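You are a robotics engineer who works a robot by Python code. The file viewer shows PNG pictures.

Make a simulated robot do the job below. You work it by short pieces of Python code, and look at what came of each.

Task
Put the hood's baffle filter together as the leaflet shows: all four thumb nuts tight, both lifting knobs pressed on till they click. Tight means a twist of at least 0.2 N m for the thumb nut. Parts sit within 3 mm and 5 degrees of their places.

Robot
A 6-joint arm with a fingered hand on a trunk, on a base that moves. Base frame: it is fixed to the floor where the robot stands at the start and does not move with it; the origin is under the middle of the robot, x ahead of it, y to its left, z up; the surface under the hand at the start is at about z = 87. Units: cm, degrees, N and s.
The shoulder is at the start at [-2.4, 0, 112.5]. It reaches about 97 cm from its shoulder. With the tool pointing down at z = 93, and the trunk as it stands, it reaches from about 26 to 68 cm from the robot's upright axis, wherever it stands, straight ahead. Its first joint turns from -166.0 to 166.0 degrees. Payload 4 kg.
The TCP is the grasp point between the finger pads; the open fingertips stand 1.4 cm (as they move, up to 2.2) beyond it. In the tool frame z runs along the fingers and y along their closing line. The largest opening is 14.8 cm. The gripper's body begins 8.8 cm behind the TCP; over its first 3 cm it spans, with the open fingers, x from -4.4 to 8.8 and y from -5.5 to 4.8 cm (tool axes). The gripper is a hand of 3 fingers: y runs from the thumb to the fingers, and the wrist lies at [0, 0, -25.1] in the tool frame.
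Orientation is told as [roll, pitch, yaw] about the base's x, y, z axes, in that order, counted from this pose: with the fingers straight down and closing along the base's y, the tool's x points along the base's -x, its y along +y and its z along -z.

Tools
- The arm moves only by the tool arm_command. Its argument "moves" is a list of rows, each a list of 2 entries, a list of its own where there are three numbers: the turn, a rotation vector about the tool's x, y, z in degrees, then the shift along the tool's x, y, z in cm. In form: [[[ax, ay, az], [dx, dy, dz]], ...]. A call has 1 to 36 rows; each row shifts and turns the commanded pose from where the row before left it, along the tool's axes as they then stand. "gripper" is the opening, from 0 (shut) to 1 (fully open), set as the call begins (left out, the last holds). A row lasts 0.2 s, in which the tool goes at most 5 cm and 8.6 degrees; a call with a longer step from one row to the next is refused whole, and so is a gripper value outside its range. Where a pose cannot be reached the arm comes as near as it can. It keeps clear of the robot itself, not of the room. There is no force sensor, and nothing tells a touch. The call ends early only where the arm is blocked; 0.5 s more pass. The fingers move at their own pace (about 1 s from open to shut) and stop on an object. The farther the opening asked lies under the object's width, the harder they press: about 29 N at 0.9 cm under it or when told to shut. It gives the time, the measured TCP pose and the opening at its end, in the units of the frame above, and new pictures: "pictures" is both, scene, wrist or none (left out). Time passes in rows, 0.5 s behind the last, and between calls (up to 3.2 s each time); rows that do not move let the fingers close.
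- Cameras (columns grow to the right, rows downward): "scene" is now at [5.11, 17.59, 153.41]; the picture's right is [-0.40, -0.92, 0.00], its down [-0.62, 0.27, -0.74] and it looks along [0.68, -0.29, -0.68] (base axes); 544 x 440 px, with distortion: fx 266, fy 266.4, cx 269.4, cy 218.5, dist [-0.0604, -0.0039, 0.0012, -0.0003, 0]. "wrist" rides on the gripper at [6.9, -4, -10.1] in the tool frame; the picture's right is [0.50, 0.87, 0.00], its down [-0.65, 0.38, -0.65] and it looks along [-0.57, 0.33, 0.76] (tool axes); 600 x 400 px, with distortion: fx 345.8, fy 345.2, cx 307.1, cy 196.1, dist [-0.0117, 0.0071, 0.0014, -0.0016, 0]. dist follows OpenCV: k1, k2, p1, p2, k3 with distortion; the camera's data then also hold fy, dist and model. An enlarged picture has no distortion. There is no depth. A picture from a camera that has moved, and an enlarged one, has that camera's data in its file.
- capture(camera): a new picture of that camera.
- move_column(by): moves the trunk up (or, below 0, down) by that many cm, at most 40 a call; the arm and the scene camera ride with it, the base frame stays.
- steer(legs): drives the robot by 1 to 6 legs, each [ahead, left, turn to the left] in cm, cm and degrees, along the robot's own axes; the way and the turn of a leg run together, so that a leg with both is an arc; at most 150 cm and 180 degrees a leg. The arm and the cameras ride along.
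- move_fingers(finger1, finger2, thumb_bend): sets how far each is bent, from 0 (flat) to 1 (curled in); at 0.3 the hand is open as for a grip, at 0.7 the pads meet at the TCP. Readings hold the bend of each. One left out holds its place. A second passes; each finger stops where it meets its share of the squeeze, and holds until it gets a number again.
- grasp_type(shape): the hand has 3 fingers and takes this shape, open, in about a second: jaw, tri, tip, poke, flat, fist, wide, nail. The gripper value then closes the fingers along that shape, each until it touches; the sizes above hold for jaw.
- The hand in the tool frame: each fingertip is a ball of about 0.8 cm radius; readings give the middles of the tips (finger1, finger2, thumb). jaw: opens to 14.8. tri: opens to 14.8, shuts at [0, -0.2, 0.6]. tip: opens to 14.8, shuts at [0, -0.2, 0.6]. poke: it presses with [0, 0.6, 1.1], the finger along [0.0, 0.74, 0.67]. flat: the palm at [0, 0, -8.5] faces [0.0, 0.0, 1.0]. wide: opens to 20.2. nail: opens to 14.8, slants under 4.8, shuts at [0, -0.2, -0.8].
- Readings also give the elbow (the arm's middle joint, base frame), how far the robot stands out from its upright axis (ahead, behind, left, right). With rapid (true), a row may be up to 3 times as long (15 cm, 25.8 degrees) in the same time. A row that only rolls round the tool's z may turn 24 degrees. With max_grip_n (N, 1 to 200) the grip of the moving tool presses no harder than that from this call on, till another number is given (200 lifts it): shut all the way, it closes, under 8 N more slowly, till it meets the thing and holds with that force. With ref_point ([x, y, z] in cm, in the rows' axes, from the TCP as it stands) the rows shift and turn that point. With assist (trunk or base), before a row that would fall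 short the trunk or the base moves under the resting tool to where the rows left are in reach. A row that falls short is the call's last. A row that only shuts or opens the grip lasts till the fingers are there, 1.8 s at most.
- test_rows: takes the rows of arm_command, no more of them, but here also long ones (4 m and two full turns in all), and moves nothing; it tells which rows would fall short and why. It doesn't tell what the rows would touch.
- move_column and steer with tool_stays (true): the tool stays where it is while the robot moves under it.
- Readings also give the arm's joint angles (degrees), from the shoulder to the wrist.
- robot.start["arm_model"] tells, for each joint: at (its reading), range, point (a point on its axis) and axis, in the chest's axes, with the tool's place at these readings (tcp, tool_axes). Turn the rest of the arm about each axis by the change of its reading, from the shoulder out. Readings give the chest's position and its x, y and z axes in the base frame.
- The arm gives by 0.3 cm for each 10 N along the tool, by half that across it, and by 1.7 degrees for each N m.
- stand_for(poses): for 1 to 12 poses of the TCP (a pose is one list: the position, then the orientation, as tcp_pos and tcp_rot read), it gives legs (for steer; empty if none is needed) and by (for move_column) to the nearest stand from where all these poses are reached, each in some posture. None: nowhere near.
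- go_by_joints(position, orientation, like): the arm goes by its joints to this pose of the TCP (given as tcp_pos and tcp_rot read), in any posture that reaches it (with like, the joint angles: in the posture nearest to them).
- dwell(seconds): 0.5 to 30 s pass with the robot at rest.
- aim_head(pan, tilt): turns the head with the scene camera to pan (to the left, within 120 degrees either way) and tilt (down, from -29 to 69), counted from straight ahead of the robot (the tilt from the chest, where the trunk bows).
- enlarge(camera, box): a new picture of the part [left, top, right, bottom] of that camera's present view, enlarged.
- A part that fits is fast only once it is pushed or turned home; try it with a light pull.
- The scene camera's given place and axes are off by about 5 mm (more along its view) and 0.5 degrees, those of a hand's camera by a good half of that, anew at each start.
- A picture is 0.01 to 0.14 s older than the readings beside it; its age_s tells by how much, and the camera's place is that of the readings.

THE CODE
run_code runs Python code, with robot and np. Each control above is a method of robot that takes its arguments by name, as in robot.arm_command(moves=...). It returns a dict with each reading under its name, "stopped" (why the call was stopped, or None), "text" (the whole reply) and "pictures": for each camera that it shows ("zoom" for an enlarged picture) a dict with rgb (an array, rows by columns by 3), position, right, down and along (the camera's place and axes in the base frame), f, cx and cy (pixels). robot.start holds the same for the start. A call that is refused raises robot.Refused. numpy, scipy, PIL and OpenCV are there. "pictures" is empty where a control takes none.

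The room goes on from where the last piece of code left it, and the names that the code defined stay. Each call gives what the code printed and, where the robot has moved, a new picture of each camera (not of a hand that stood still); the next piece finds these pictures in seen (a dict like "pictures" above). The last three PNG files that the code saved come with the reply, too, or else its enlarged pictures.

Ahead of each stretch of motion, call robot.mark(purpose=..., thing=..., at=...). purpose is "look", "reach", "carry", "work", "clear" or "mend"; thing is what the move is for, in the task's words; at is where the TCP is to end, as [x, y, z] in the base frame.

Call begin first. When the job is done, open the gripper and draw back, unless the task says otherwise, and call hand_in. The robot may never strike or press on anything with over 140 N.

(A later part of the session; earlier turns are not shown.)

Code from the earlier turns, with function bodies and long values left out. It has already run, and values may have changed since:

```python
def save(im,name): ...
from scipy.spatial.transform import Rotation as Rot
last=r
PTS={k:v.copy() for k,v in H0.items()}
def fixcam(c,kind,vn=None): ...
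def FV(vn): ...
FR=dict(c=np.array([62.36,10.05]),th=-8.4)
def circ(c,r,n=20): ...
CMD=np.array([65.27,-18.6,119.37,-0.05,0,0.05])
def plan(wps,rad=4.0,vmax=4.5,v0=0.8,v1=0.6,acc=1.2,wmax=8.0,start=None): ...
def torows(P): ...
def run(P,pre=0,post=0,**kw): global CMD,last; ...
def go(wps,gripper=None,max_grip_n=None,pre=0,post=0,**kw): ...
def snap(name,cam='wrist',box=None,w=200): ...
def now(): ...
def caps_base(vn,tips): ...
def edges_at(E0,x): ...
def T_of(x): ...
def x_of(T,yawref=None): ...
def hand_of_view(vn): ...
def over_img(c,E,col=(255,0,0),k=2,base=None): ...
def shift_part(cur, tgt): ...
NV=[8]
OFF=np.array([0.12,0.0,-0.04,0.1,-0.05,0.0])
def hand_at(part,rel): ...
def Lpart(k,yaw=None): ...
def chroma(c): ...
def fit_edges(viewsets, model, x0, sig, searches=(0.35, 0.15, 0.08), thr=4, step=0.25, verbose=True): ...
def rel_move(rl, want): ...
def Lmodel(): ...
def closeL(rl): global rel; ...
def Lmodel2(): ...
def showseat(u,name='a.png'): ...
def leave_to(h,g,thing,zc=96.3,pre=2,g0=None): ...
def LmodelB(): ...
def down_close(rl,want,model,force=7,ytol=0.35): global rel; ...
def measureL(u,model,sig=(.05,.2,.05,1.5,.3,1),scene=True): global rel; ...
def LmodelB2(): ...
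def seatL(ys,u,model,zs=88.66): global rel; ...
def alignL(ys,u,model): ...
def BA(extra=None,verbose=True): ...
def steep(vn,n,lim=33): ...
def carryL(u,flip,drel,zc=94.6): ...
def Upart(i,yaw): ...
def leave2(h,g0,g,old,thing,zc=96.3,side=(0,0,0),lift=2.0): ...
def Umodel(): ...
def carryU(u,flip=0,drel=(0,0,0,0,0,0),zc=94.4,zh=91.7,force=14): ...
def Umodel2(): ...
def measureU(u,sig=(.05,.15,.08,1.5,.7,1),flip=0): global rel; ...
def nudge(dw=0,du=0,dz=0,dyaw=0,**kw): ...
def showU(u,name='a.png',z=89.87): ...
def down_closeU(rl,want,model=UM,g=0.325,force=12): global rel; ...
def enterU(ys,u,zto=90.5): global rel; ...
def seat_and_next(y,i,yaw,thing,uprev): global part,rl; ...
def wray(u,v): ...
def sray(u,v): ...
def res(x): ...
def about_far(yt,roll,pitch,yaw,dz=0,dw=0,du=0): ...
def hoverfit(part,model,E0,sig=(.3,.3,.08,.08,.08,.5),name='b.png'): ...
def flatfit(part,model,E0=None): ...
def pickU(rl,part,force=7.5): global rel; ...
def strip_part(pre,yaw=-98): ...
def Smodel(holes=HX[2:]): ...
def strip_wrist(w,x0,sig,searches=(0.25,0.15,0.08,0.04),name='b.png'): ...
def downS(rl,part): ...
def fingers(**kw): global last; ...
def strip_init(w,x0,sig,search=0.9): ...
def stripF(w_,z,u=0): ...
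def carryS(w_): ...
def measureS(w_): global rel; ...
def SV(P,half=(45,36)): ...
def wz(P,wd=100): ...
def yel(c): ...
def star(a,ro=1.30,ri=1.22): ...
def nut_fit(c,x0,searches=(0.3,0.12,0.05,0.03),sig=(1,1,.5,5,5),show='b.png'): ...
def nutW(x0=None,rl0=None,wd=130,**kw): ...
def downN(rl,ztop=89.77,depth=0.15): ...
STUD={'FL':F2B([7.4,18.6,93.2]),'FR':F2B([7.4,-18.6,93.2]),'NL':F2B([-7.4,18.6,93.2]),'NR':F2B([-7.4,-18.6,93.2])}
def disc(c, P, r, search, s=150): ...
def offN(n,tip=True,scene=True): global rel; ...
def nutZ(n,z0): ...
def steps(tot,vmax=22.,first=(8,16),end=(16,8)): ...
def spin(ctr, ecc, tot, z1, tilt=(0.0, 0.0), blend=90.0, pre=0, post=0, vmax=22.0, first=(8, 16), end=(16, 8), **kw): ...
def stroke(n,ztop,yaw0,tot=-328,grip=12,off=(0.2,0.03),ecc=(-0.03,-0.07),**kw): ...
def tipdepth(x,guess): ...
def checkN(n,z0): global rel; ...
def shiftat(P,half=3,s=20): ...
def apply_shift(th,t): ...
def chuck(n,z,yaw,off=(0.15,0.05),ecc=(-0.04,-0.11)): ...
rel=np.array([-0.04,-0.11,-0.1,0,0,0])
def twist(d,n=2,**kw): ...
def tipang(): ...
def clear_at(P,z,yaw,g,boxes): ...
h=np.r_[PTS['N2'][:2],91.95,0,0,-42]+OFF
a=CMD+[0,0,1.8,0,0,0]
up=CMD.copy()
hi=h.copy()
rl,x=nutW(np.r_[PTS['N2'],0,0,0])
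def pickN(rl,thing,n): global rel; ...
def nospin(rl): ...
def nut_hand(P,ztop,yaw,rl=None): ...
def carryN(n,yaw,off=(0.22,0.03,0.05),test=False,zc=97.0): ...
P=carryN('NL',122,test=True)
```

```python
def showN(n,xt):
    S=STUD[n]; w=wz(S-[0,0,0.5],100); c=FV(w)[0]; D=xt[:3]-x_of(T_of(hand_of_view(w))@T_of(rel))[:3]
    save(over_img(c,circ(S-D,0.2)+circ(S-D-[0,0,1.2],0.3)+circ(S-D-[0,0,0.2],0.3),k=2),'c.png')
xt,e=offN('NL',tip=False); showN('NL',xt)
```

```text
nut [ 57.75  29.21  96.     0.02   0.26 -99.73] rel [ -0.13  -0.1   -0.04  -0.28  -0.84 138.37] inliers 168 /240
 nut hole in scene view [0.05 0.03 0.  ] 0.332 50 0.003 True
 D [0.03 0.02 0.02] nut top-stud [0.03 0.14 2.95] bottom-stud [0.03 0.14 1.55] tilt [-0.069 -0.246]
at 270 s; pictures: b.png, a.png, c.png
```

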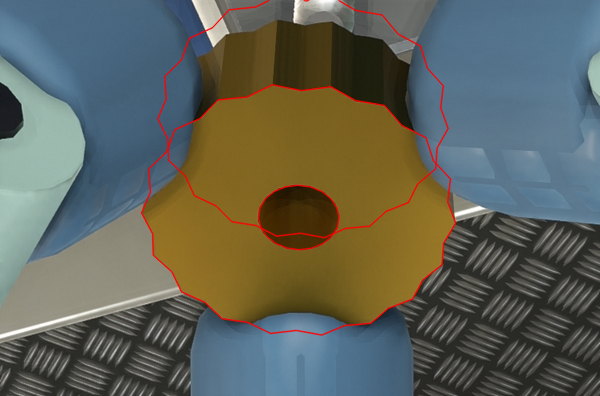

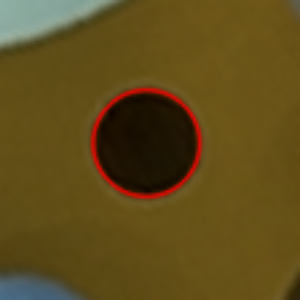

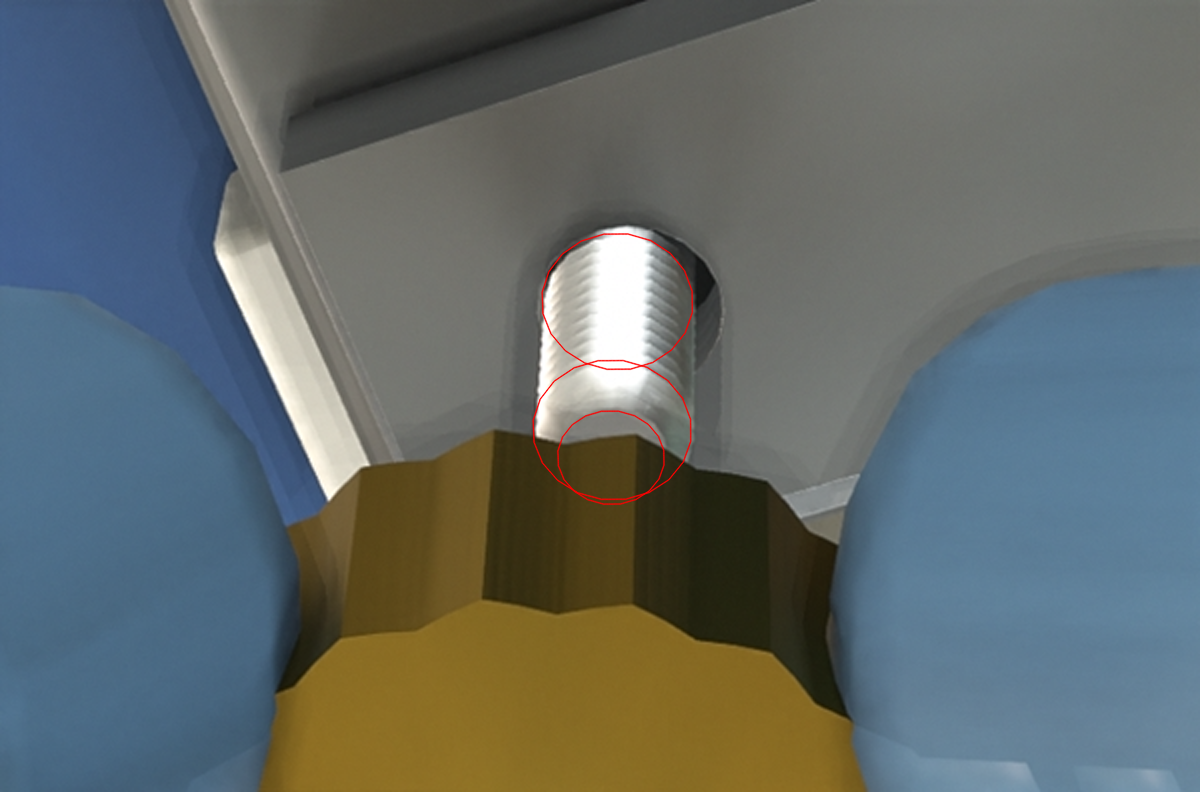

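```python
def lowerN(n,xt):
    tgt=np.r_[STUD[n]+[0,0,1.4+0.2],0,0,xt[5]]
    h=shift_part(xt,tgt); print(h-CMD); m=h.copy(); m[2]=CMD[2]-0.6
    go([m,h],vmax=0.5,v0=0.4,v1=0.2,rad=0.2)
    return offN(n,tip=False)
xt,e=lowerN('NL',xt)
```

```text
[-0.026 -0.136 -1.35   0.188  0.176 -0.002]
t 270.8 cmd [ 57.77  29.06  94.97  -0.6   -0.44 122.01] err [-0.04  0.03 -0.28 -0.    0.04 -0.11] grip 2.25 bend [0.65, 0.65, 0.64] tips [[1.68, 0.93, 0.56], [-1.53, 0.8, 0.46], [0.0, -1.81, 0.54]] q [-44.0, 24.7, 0.0, 107.8, -7.6, 41.5, -162.5] 
nut [  57.57   29.     94.63   -0.05   -0.22 -119.64] rel [ -0.12  -0.1   -0.05  -0.04  -0.89 118.42] inliers 166 /240
 nut hole in scene view [0.19 0.14 0.  ] 0.331 40 0.003 True
 D [0.12 0.1  0.09] nut top-stud [-0.07  0.01  1.65] bottom-stud [-0.07  0.01  0.25] tilt [0.155 0.166]
at 271 s; pictures: scene, wrist, b.png, a.png
```

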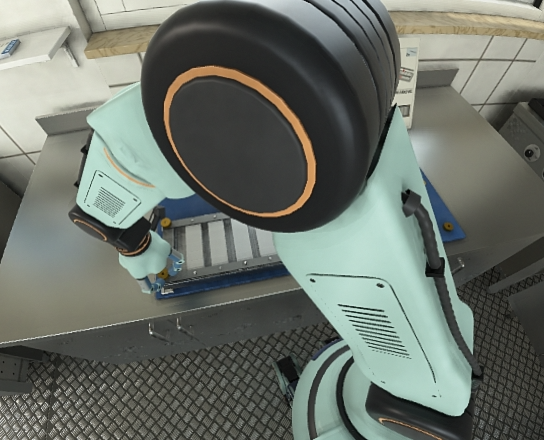

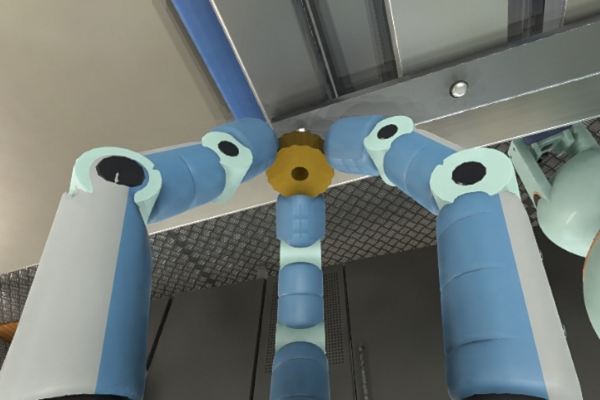

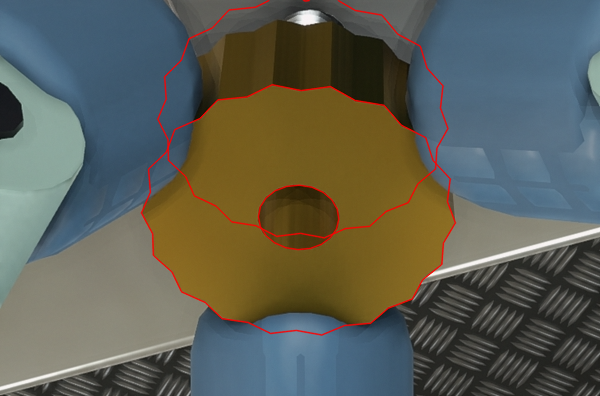

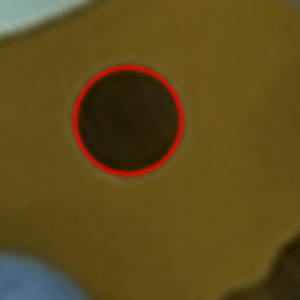

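```python
def seatN(n,thing,d,dz):
    robot.mark(purpose='work',thing=thing,at=list(STUD[n]+[0,0,0.25]))
    m=CMD+[d[0],d[1],-0.15,0,0,0]; h=CMD+[d[0],d[1],dz,0,0,0]
    go([m,h],vmax=0.2,v0=0.17,v1=0.15,rad=0.05)
    return checkN(n,93.66)
sp,z=seatN('NL','second thumb nut',(0.04,-0.01),-1.2)
```

```text
t 272.3 cmd [ 57.81  29.05  93.77  -0.6   -0.44 122.01] err [-0.02 -0.06 -0.07 -0.    0.04 -0.21] grip 2.25 bend [0.64, 0.66, 0.64] tips [[1.68, 0.89, 0.54], [-1.53, 0.8, 0.46], [0.0, -1.81, 0.54]] q [-43.9, 25.8, 0.0, 108.1, -7.8, 40.2, -162.3] 
nut [ 57.82  29.03  93.72  -0.14  -0.08 161.45] rel [-0.16 -0.09 -0.04  0.58 -0.3  39.44] inliers 169 /240
 nut spin mod 20 1.45  in hand -0.56 yaw err 0.0
 scene: nut top z 93.64 side [-0.01  0.01] R 0.331 44 0.003 | still to go 0.47
at 272 s; pictures: scene, wrist, b.png, a.png
```

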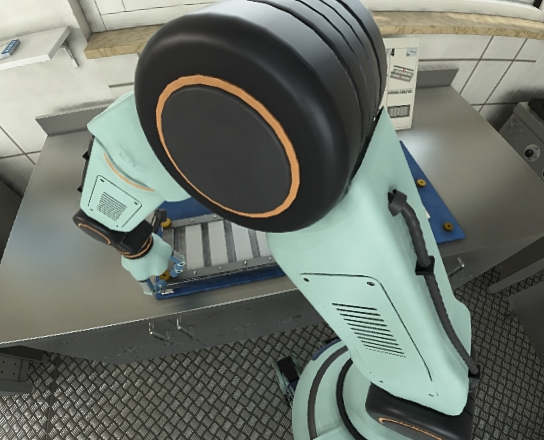

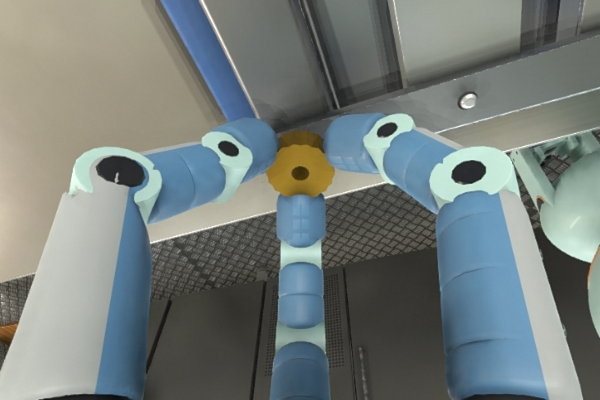

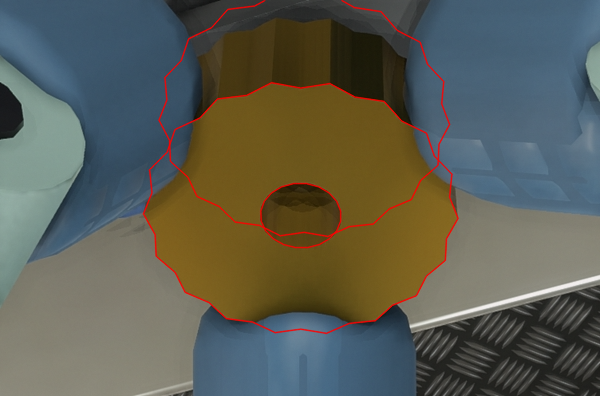

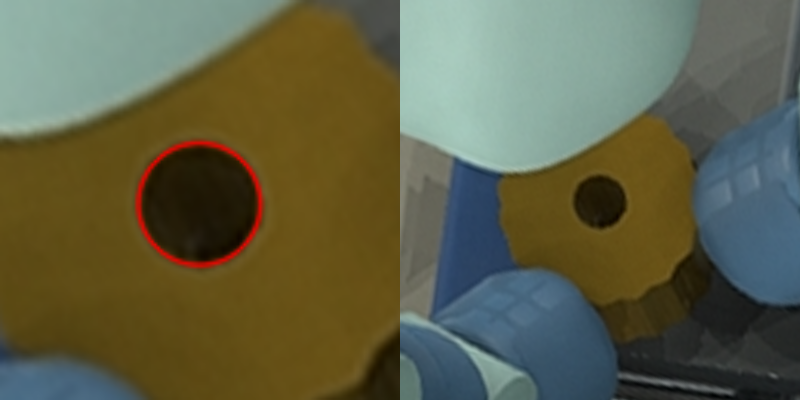

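```python
ECC=(-0.08,-0.10); off=(0.22,-0.08)
P=spin(STUD['NL'][:2]+off,ECC,-330,CMD[2]-0.12); r=robot.test_rows(moves=torows(P)); print(r['text']); assert 'every row is in reach' in r['text']
run(P,rapid=True); print('expected',(sp-330+10)%20-10); sp,z=checkN('NL',93.55)
```

```text
every row is in reach
fingertips at the last pose, as now bent (base frame): [[58.8, 27.4, 93.0], [56.0, 29.0, 93.0], [58.6, 30.6, 92.9]]
t 276.3 cmd [  57.86   28.96   93.65   -0.      0.   -207.99] err [-0.02 -0.   -0.11  0.    0.   -0.21] grip 2.31 bend [0.65, 0.66, 0.64] tips [[1.59, 0.91, 0.52], [-1.53, 0.8, 0.46], [0.01, -1.89, 0.53]] q [-43.9, 26.2, 0.0, 107.6, -8.1, 40.9, 168.1] 
expected -8.548348277283253
nut [57.66 28.98 93.57  0.12 -0.1  92.58] rel [ -0.14  -0.13   0.01   0.23  -0.07 -59.1 ] inliers 142 /240
 nut spin mod 20 -7.42  in hand 0.9 yaw err -0.33
 scene: nut top z 93.56 side [-0.    0.01] R 0.332 53 0.002 | still to go 0.39
at 276 s; pictures: scene, wrist, b.png, a.png
```

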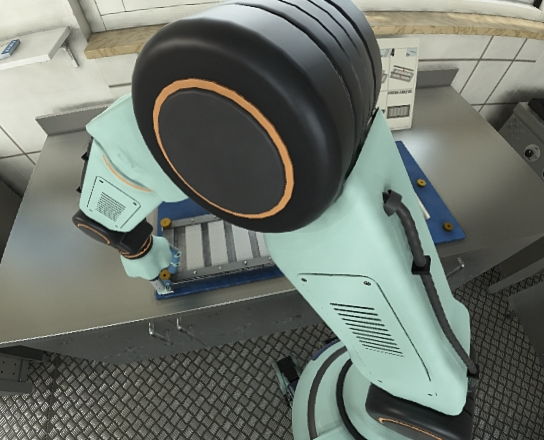

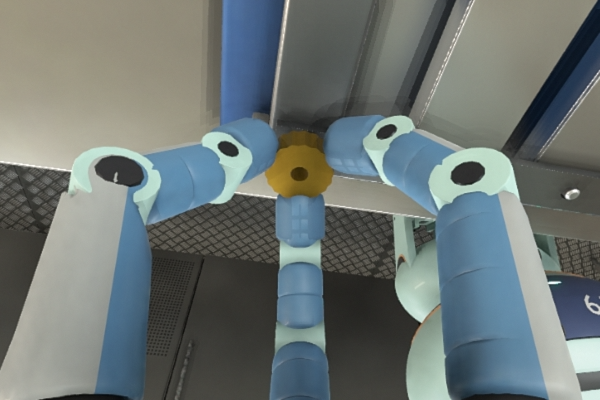

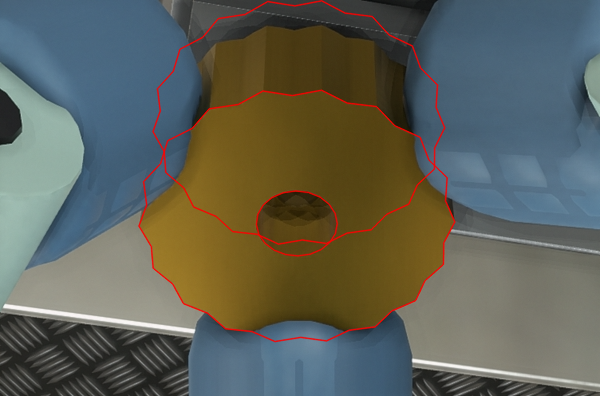

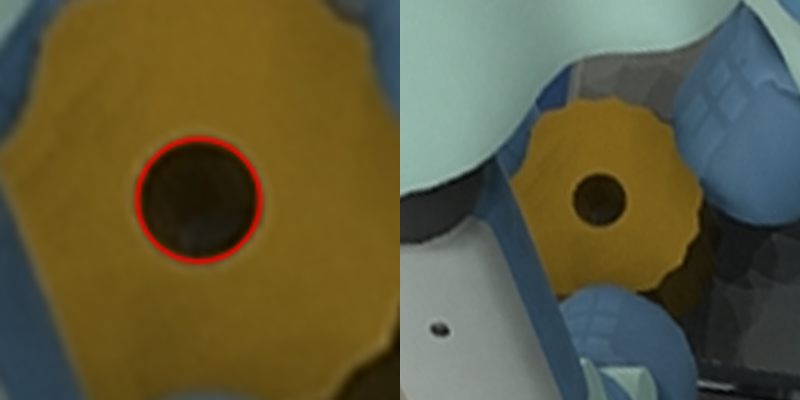

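```python
def stroke(n,ztop,yaw0,tot,off,grip=12,g=0.12,dz=0.2,ecc=None,**kw):
    ecc=ECC if ecc is None else ecc; ctr=STUD[n][:2]+off
    run(spin(ctr,ecc,yaw0-CMD[5],ztop+dz,vmax=24,first=(12,),end=(12,)),pre=1,gripper=0.25,rapid=True)
    run(spin(ctr,ecc,tot,ztop+dz+tot/3600,**kw),pre=1,gripper=g,max_grip_n=grip,rapid=True)
for k in range(3):
    stroke('NL',z,123,-331,off); print('expected',(sp-331+10)%20-10); z0=z; sp,z=checkN('NL',z-0.092); tipang()
    if abs(z0-z-0.092)>0.04: break
```

```text
t 280.6 cmd [ 57.85  29.03  93.76  -0.     0.   123.  ] err [-0.11  0.05 -0.05  0.    0.   -0.2 ] grip 3.7 bend [0.6, 0.6, 0.6] tips [[2.22, 1.28, 0.59], [-2.29, 1.28, 0.61], [0.03, -2.76, 0.62]] q [-44.1, 26.2, 0.0, 107.6, -8.1, 41.0, -162.9] 
t 285.0 cmd [  57.86   28.96   93.67   -0.      0.   -208.  ] err [-0.21  0.07 -0.17 -0.2   0.   -0.4 ] grip 2.48 bend [0.65, 0.66, 0.63] tips [[1.64, 0.94, 0.56], [-1.52, 0.77, 0.46], [0.03, -1.85, 0.57]] q [-43.9, 26.2, 0.0, 107.9, -8.0, 40.4, 168.3] 
expected 1.57840490327834
nut [ 57.72  29.1   93.47  -0.23  -0.18 161.9 ] rel [-0.15 -0.07  0.03  0.12 -0.32 10.34] inliers 149 /240
 nut spin mod 20 1.9  in hand -9.66 yaw err -0.44
 scene: nut top z 93.47 side [-0.    0.01] R 0.332 50 0.003 | still to go 0.3
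 tips r [1.89 1.7  1.85] ang [-0.2  3.1  0.9] z [0.56 0.46 0.57]
t 289.3 cmd [ 57.85  29.03  93.67  -0.     0.   123.  ] err [-0.12  0.09 -0.03  0.2  -0.1   0.  ] grip 3.76 bend [0.6, 0.6, 0.59] tips [[2.17, 1.27, 0.65], [-2.18, 1.29, 0.54], [0.09, -2.49, 0.43]] q [-44.0, 26.4, 0.0, 107.3, -7.8, 41.3, -163.3] 
t 294.0 cmd [  57.86   28.96   93.57   -0.      0.   -208.  ] err [-0.14  0.08 -0.21  0.2  -0.3  -0.4 ] grip 2.4 bend [0.65, 0.66, 0.64] tips [[1.6, 0.81, 0.54], [-1.51, 0.77, 0.5], [0.0, -1.76, 0.46]] q [-43.8, 26.6, 0.0, 107.4, -7.7, 41.1, 167.9] 
expected -9.096137898104246
nut [57.62 29.17 93.4   0.16  0.01 51.59] rel [ -0.2   -0.11   0.02   0.01  -0.25 -99.99] inliers 139 /240
 nut spin mod 20 -8.41  in hand 0.01 yaw err -0.42
 scene: nut top z 93.37 side [-0.    0.01] R 0.332 45 0.004 | still to go 0.2
 tips r [1.79 1.69 1.76] ang [-3.1  3.   0. ] z [0.54 0.5  0.46]
t 298.2 cmd [ 57.85  29.03  93.57  -0.     0.   123.  ] err [-0.18  0.   -0.3   0.    0.   -0.3 ] grip 3.81 bend [0.6, 0.6, 0.6] tips [[2.24, 1.39, 0.6], [-2.34, 1.31, 0.43], [-0.05, -2.6, 0.48]] q [-44.0, 26.7, 0.0, 107.5, -8.0, 40.8, -163.0] 
t 302.8 cmd [  57.86   28.96   93.47   -0.      0.   -208.  ] err [-0.1   0.06 -0.28 -0.3   0.   -0.2 ] grip 2.09 bend [0.64, 0.66, 0.65] tips [[1.66, 0.98, 0.55], [-1.39, 0.85, 0.54], [0.02, -1.81, 0.62]] q [-43.8, 26.4, 0.0, 108.1, -7.8, 40.0, 168.0] 
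expected 0.5880033205966129
nut [ 57.75  29.1   93.24  -0.14  -0.12 184.94] rel [-0.22 -0.11  0.1   0.16 -0.22 33.22] inliers 172 /240
 nut spin mod 20 4.94  in hand -6.78 yaw err -0.28
 stud tip under the nut top 0.23 miss 0.0 1.62
 scene: nut top z 93.26 side [ 0. -0.] R 0.333 36 0.005 | still to go 0.09
 tips r [1.93 1.63 1.81] ang [ 0.6 -1.4  0.6] z [0.55 0.54 0.62]
at 303 s; pictures: scene, wrist, b.png, c.png, a.png
```

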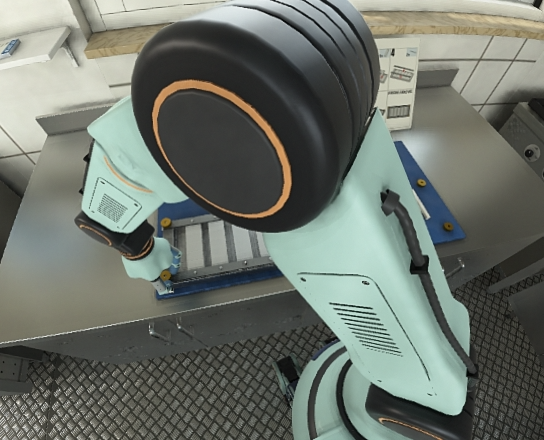

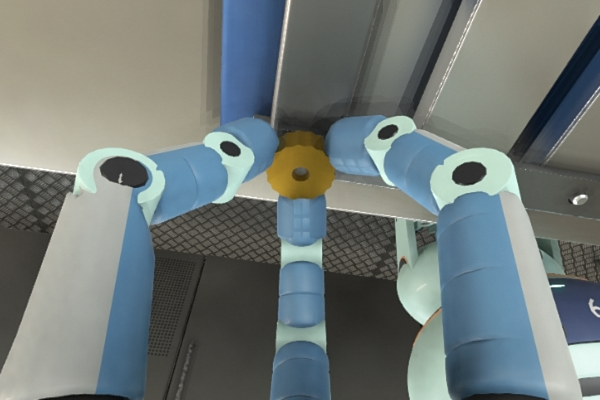

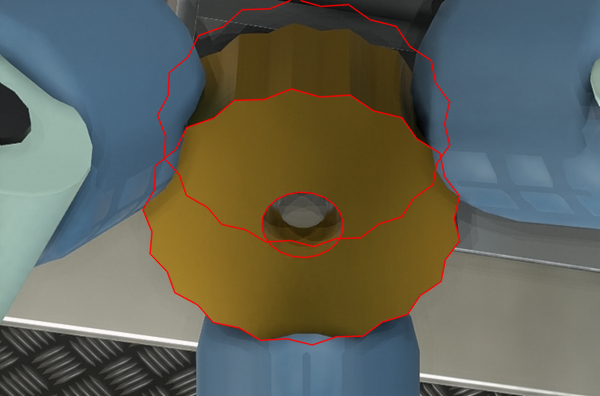

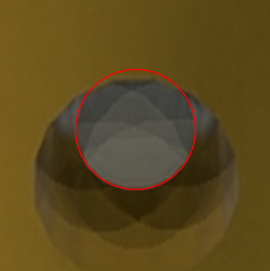

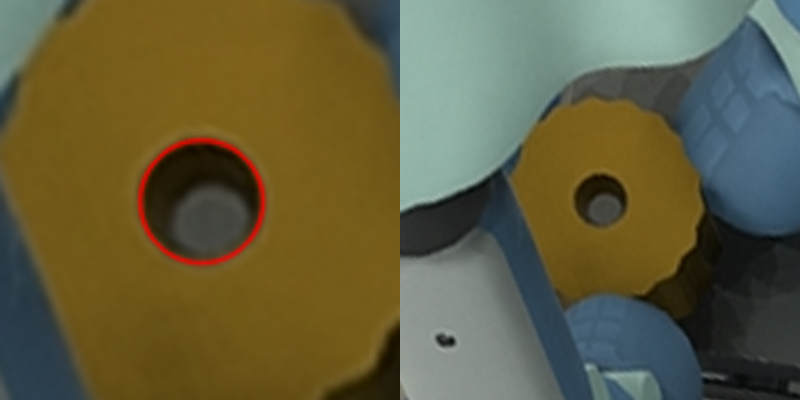

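```python
def tq(n,z0=93.26):
    global rel
    rel,x=nutW(rl0=np.r_[rel[:5],0]); sp=(x[5]+10)%20-10; d=tipdepth(x,0.2); ye=(now()[5]-CMD[5]+(last['tcp_rot'][2]-CMD[5]+180)%360-180)/2
    print(' spin',round(sp,2),'in hand',round((rel[5]+10)%20-10,2),'yaw err',round(ye,2)); tipang(); return sp,d,ye
ctr=STUD['NL'][:2]+off
run(spin(ctr,ECC,250,93.52,vmax=24,first=(12,),end=(12,)),pre=1,gripper=0.25,rapid=True); sp,d,ye=tq('NL')
run(spin(ctr,ECC,-110,93.5,vmax=18,first=(8,),end=(12,6)),pre=1,gripper=0.12,max_grip_n=18,rapid=True); print('expected',(sp-110+10)%20-10); sp,d,ye=tq('NL')
```

```text
t 306.5 cmd [57.97 29.14 93.52 -0.    0.   42.  ] err [-0.17 -0.   -0.39  0.2   0.2  -0.2 ] grip 3.83 bend [0.6, 0.6, 0.6] tips [[2.27, 1.25, 0.49], [-2.33, 1.27, 0.64], [-0.04, -2.66, 0.62]] q [-43.8, 26.9, 0.0, 107.2, -7.8, 40.7, -82.3] 
nut [57.74 29.2  93.29  0.09 -0.05 24.29] rel [ -0.23  -0.14   0.11  -0.1   -0.24 -17.52] inliers 239 /240
 stud tip under the nut top 0.229 miss 0.0 2.12
 spin 4.29 in hand 2.48 yaw err -0.2
 tips r [2.59 2.65 2.66] ang [-1.2  1.4 -0.9] z [0.49 0.64 0.62]
t 309.4 cmd [ 58.1   28.98  93.5   -0.     0.   -68.  ] err [-0.14  0.05 -0.29 -0.4  -0.1  -0.4 ] grip 2.36 bend [0.65, 0.66, 0.64] tips [[1.58, 0.94, 0.39], [-1.48, 0.81, 0.34], [-0.08, -1.93, 0.52]] q [-43.5, 27.0, 0.0, 107.1, -7.8, 41.0, 27.6] 
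expected -5.713224492643377
nut [ 57.86  29.06  93.17  -0.04  -0.16 -44.52] rel [-0.24 -0.14  0.13  0.28 -0.32 23.77] inliers 177 /240
 stud tip under the nut top 0.2 miss 0.0 3.3
 spin -4.52 in hand 3.77 yaw err -0.35
 tips r [1.84 1.69 1.93] ang [ 0.7  1.3 -2.4] z [0.39 0.34 0.52]
at 309 s; pictures: scene, wrist, b.png, c.png
```

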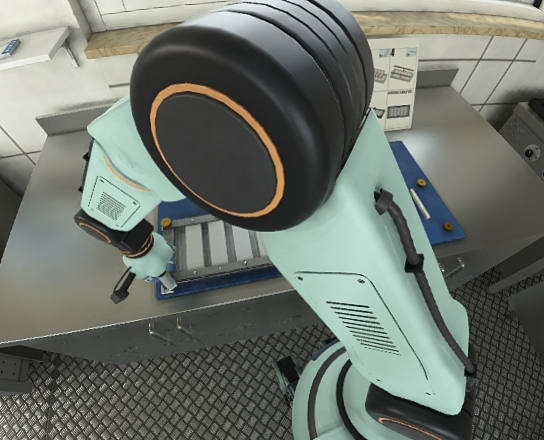

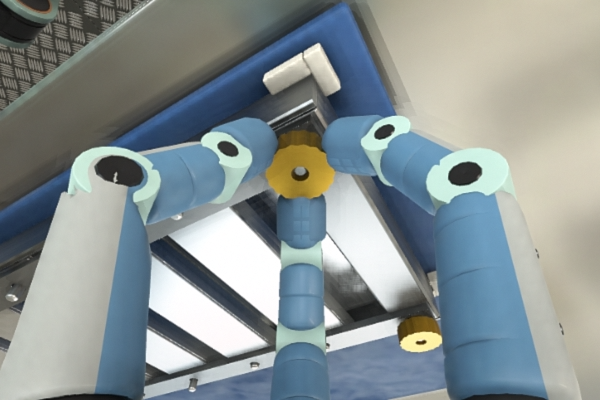

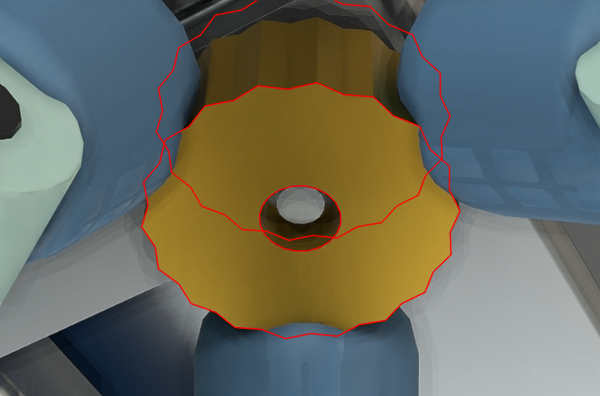

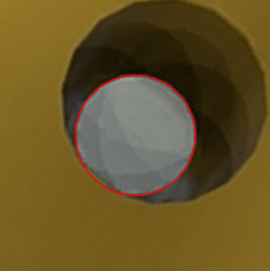

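```python
twist(-30,n=4); print('expected',(sp-30+10)%20-10); sp,d,ye=tq('NL')
```

```text
t 310.6 cmd [ 58.1   28.98  93.5    0.     0.   -98.  ] err [-0.19  0.01 -0.3  -0.2  -0.3  -0.3 ] grip 2.4 bend [0.65, 0.67, 0.63] tips [[1.5, 0.91, 0.55], [-1.48, 0.81, 0.34], [-0.02, -1.77, 0.48]] q [-43.6, 27.0, 0.0, 107.2, -8.0, 41.0, 57.8] 
expected 5.47930223408413
nut [ 57.73  29.17  93.35   0.1   -0.06 -94.9 ] rel [-0.22 -0.16  0.14  0.32  0.13  3.4 ] inliers 127 /240
 stud tip under the nut top 0.186 miss 0.0 2.65
 spin 5.1 in hand 3.4 yaw err -0.3
 tips r [1.75 1.69 1.77] ang [ 1.2  1.3 -0.6] z [0.55 0.34 0.48]
at 311 s; pictures: scene, wrist, b.png, c.png
```

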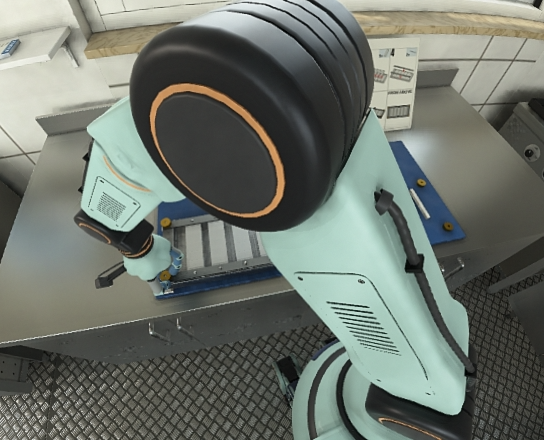

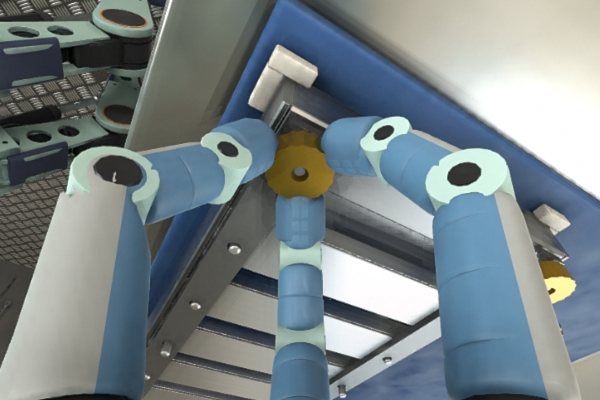

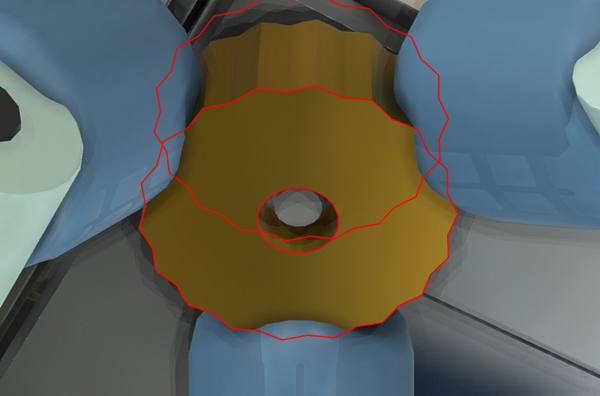

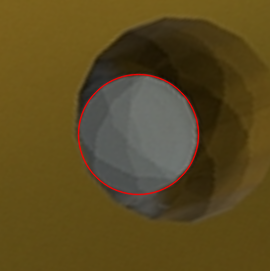

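```python
twist(-30,n=4); print('expected',(sp-30+10)%20-10); sp,d,ye=tq('NL')
```

```text
t 311.7 cmd [  58.1    28.98   93.5     0.      0.   -128.  ] err [-0.42 -0.18 -0.34  0.2  -0.3   0.  ] grip 2.42 bend [0.65, 0.67, 0.63] tips [[1.58, 0.85, 0.45], [-1.48, 0.81, 0.34], [-0.02, -1.77, 0.48]] q [-43.7, 26.9, 0.0, 107.5, -8.3, 40.7, 87.9] 
expected -4.897095906751289
nut [  57.72   29.22   93.15   -0.03   -0.02 -242.21] rel [  -0.22   -0.13    0.16   -0.11   -0.15 -114.19] inliers 128 /240
 stud tip under the nut top 0.182 miss 0.001 2.35
 spin -2.21 in hand 5.81 yaw err -0.01
 tips r [1.79 1.69 1.77] ang [-1.7  1.3 -0.6] z [0.45 0.34 0.48]
at 312 s; pictures: scene, wrist, b.png, c.png
```

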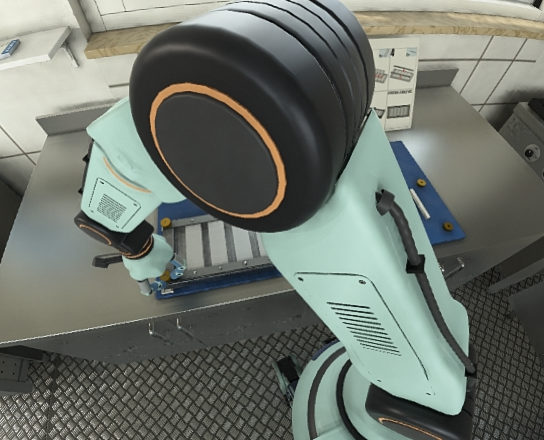

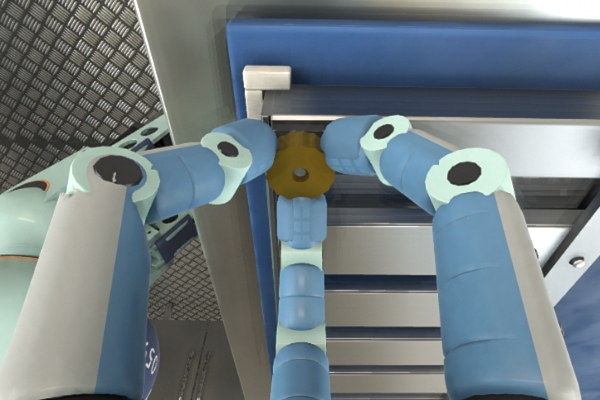

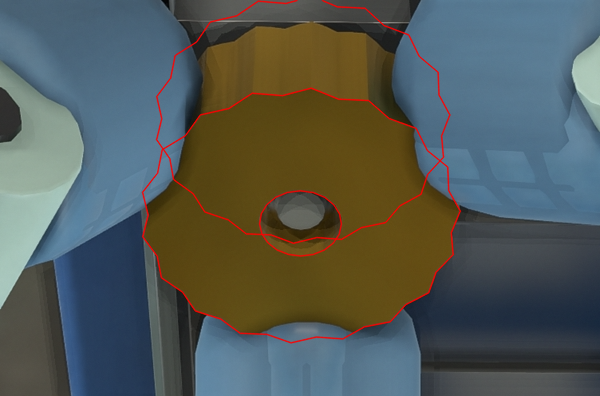

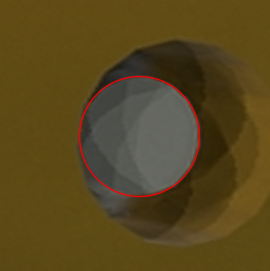

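```python
twist(-16,n=3); print('expected',(sp-16+10)%20-10); sp,d,ye=tq('NL')
```

```text
t 312.6 cmd [  58.1    28.98   93.5     0.      0.   -144.  ] err [-0.46 -0.14 -0.31  0.   -0.3   0.  ] grip 2.43 bend [0.65, 0.67, 0.63] tips [[1.58, 0.62, 0.43], [-1.26, 0.89, 0.43], [-0.02, -1.77, 0.48]] q [-43.6, 26.8, 0.0, 107.5, -7.9, 40.8, 103.5] 
expected 1.7912721473990985
nut [  57.82   29.08   93.28    0.02   -0.08 -132.39] rel [-0.2  -0.1   0.12  0.11  0.16 11.6 ] inliers 130 /240
 stud tip under the nut top 0.18 miss 0.0 2.38
 spin 7.61 in hand -8.4 yaw err 0.01
 tips r [1.7  1.54 1.77] ang [-8.6 -5.2 -0.6] z [0.43 0.43 0.48]
at 313 s; pictures: scene, wrist, b.png, c.png
```

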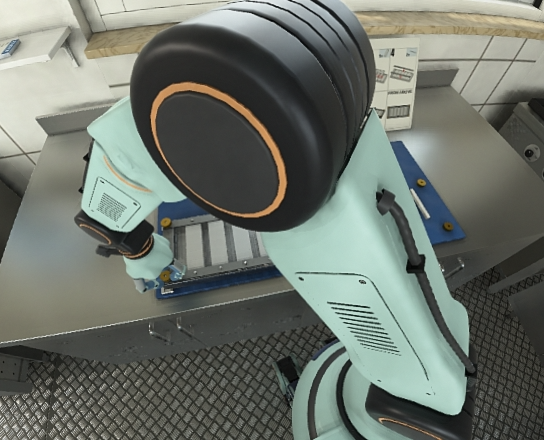

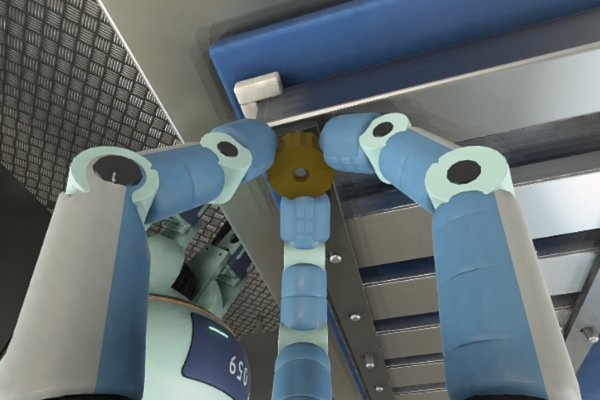

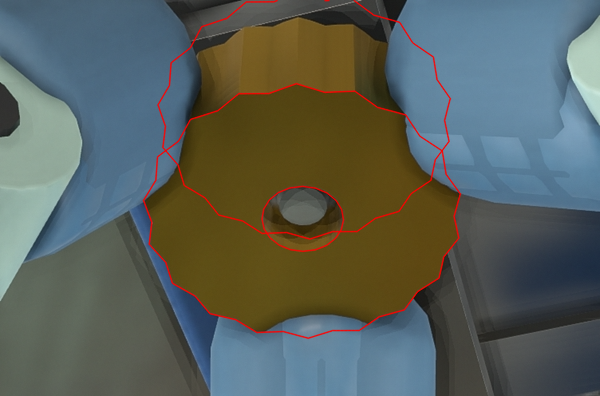

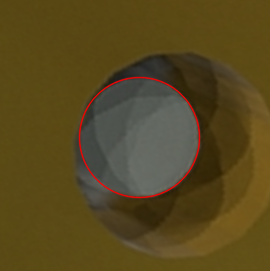

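```python
twist(-16,n=3); print('expected',(sp-16+10)%20-10); sp,d,ye=tq('NL')
```

```text
t 313.6 cmd [  58.1    28.98   93.5     0.      0.   -160.  ] err [-0.17  0.02 -0.47  0.1  -0.3  -0.2 ] grip 2.42 bend [0.67, 0.66, 0.64] tips [[1.51, 0.38, 0.4], [-1.29, 1.26, 0.4], [-0.02, -1.77, 0.48]] q [-43.6, 27.0, 0.0, 107.1, -7.9, 41.0, 119.5] 
expected -8.38875670676984
nut [  57.75   29.22   93.23    0.08   -0.01 -252.15] rel [  0.06  -0.11   0.12  -0.2   -0.07 -92.01] inliers 125 /240
 stud tip under the nut top 0.176 miss 0.001 2.11
 spin 7.85 in hand 7.99 yaw err -0.17
 tips r [1.56 1.8  1.77] ang [-15.9 -14.3  -0.6] z [0.4  0.4  0.48]
at 314 s; pictures: scene, wrist, b.png, c.png
```

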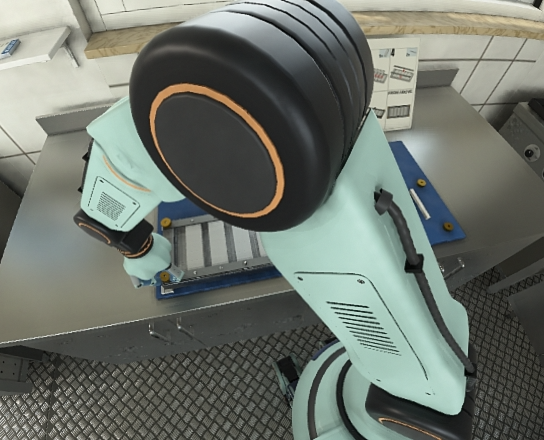

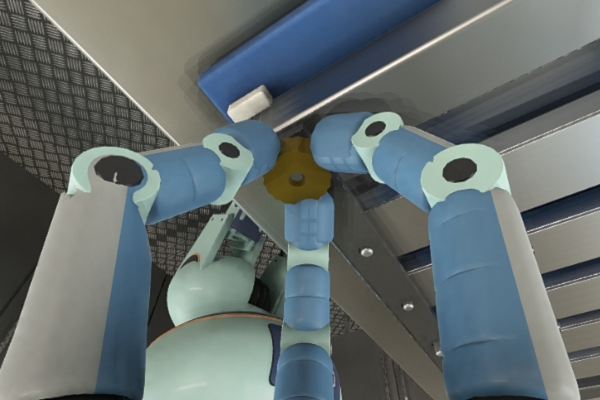

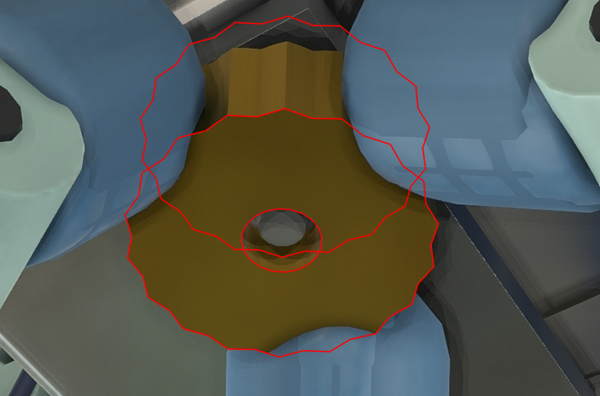

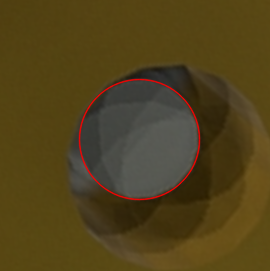

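```python
def Fmodel():
    m=[]
    for w_ in (-7.4,7.4):
        for s in (-1,1): m.append(((w_+s,-17,0),(w_+s,17,0),(-s,0,0),0))
    for u in (-12,-6,0,6,12):
        for s in (-1,1): m.append(((-6.0,u+2*s,-0.55),(6.0,u+2*s,-0.55),(0,-s,0),0))
    return m
def trueHand(show='a.png',keep=None):
    NV[0]+=1; w='W%d'%NV[0]; snap(w,w=150); T=FV(w); caps=caps_base(w,last['fingertips']); x0=np.r_[FR['c'],91.87,0,0,FR['th']]
    x=fit_edges([(T,caps)],Fmodel(),x0,(.3,.3,.3,.3,.3,.5),searches=(0.3,0.15,0.08,0.04),thr=2,verbose=True)
    hv=hand_of_view(w); ht=x_of(T_of(x0)@np.linalg.inv(T_of(x))@T_of(hv),CMD[5]); print(w,'true-cmd',(ht-CMD).round(3),'view-cmd',(hv-CMD).round(2))
    if show:
        c=fixcam(robot.capture(camera='wrist')['pictures']['wrist'],'W'); save(over_img(c,edges_at([(a,b) for a,b,_,_ in Fmodel()],x),k=2),show)
    return ht-CMD
e1=trueHand(); e2=trueHand()
```

```text
fit [61.97  9.78 91.84  0.08  0.43 -9.51] sd [0.05 0.06 0.04 0.13 0.16 0.1 ] 0:20,0.02 1:18,0.01 5:2,0.00 6:2,0.01 7:4,0.03 8:6,0.03 9:6,0.00 10:7,-0.02 11:7,0.02 12:10,0.01 13:15,-0.00
W177 true-cmd [-0.244 -0.088 -0.431  0.328  0.05   0.699] view-cmd [-0.25  0.16 -0.38  0.05 -0.29 -0.14]
fit [61.97  9.79 91.84  0.09  0.43 -9.5 ] sd [0.05 0.06 0.04 0.13 0.16 0.1 ] 0:20,0.02 1:18,0.01 5:2,0.00 6:2,0.01 7:4,0.03 8:6,0.03 9:6,0.00 10:7,-0.02 11:6,0.02 12:10,0.01 13:15,-0.00
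W178 true-cmd [-0.245 -0.091 -0.436  0.334  0.046  0.697] view-cmd [-0.25  0.16 -0.38  0.05 -0.29 -0.14]
at 314 s; pictures: a.png
```

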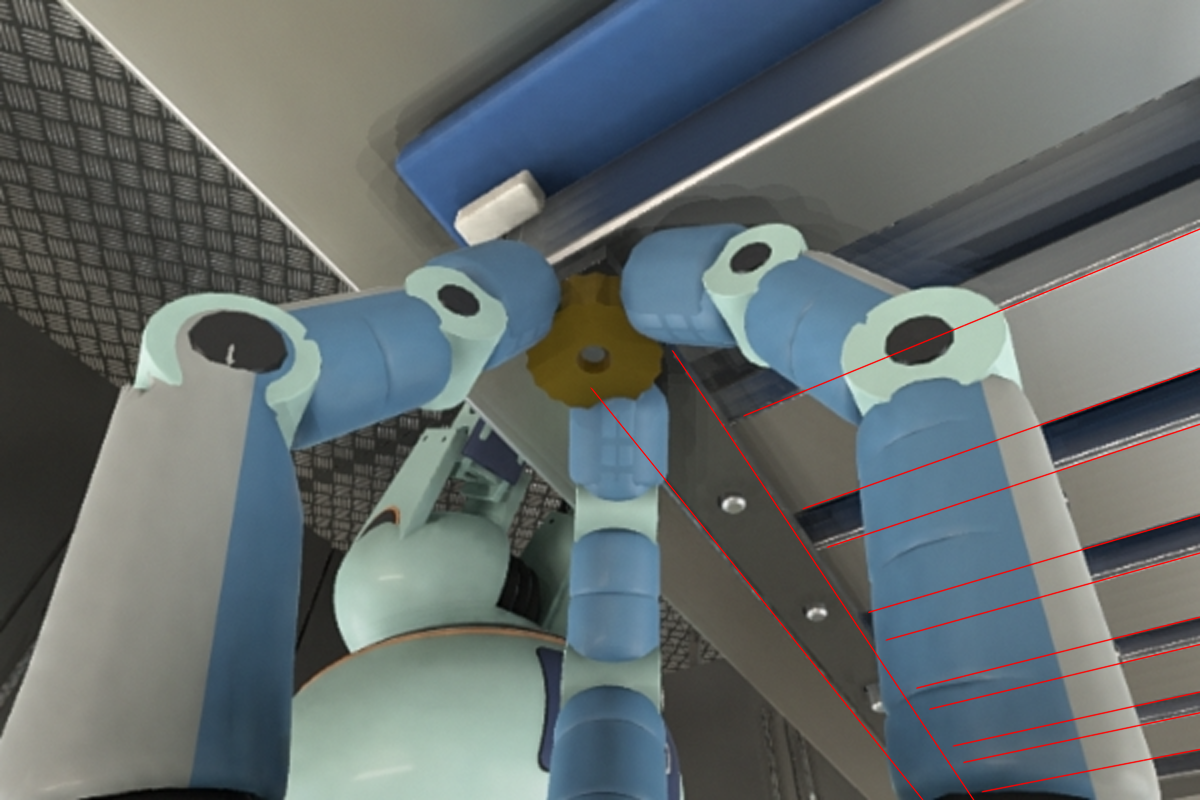

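```python
wl='W%d'%NV[0]
robot.mark(purpose='clear',thing='second thumb nut',at=list(CMD[:3]+[0,0,2]))
run(np.array([CMD]),pre=1,gripper=0.25,max_grip_n=12); e3=trueHand(); wr='W%d'%NV[0]; sp,d,ye=tq('NL')
print('spring-back',(e2-e3).round(3))
```

```text
t 314.6 cmd [  58.1    28.98   93.5     0.      0.   -160.  ] err [ 0.03 -0.06 -0.26  0.1  -0.2  -0.3 ] grip 3.78 bend [0.61, 0.61, 0.59] tips [[2.2, 1.21, 0.63], [-2.21, 1.43, 0.55], [-0.01, -2.59, 0.47]] q [-43.6, 26.8, 0.0, 107.3, -8.0, 40.9, 119.7] 
fit [62.16  9.84 91.91  0.45  0.71 -9.27] sd [0.03 0.07 0.04 0.18 0.11 0.06] 0:53,0.02 1:29,0.02 6:1,0.03 7:1,-0.00 9:4,-0.00 10:5,-0.02 11:8,0.03 12:13,-0.00 13:18,-0.00
W179 true-cmd [-0.322 -0.259 -0.551  0.833  0.274  0.403] view-cmd [-0.22  0.03 -0.28  0.1  -0.13 -0.2 ]
nut [  57.8    29.18   93.24    0.01   -0.11 -111.66] rel [ 0.02 -0.19  0.01  0.04  0.05 48.54] inliers 177 /240
 stud tip under the nut top 0.194 miss 0.0 2.33
 spin 8.34 in hand 8.54 yaw err -0.25
 tips r [2.51 2.63 2.59] ang [-1.2 -2.9 -0.2] z [0.63 0.55 0.47]
spring-back [ 0.076  0.168  0.115 -0.499 -0.228  0.293]
at 315 s; pictures: scene, wrist, a.png, b.png, c.png
```

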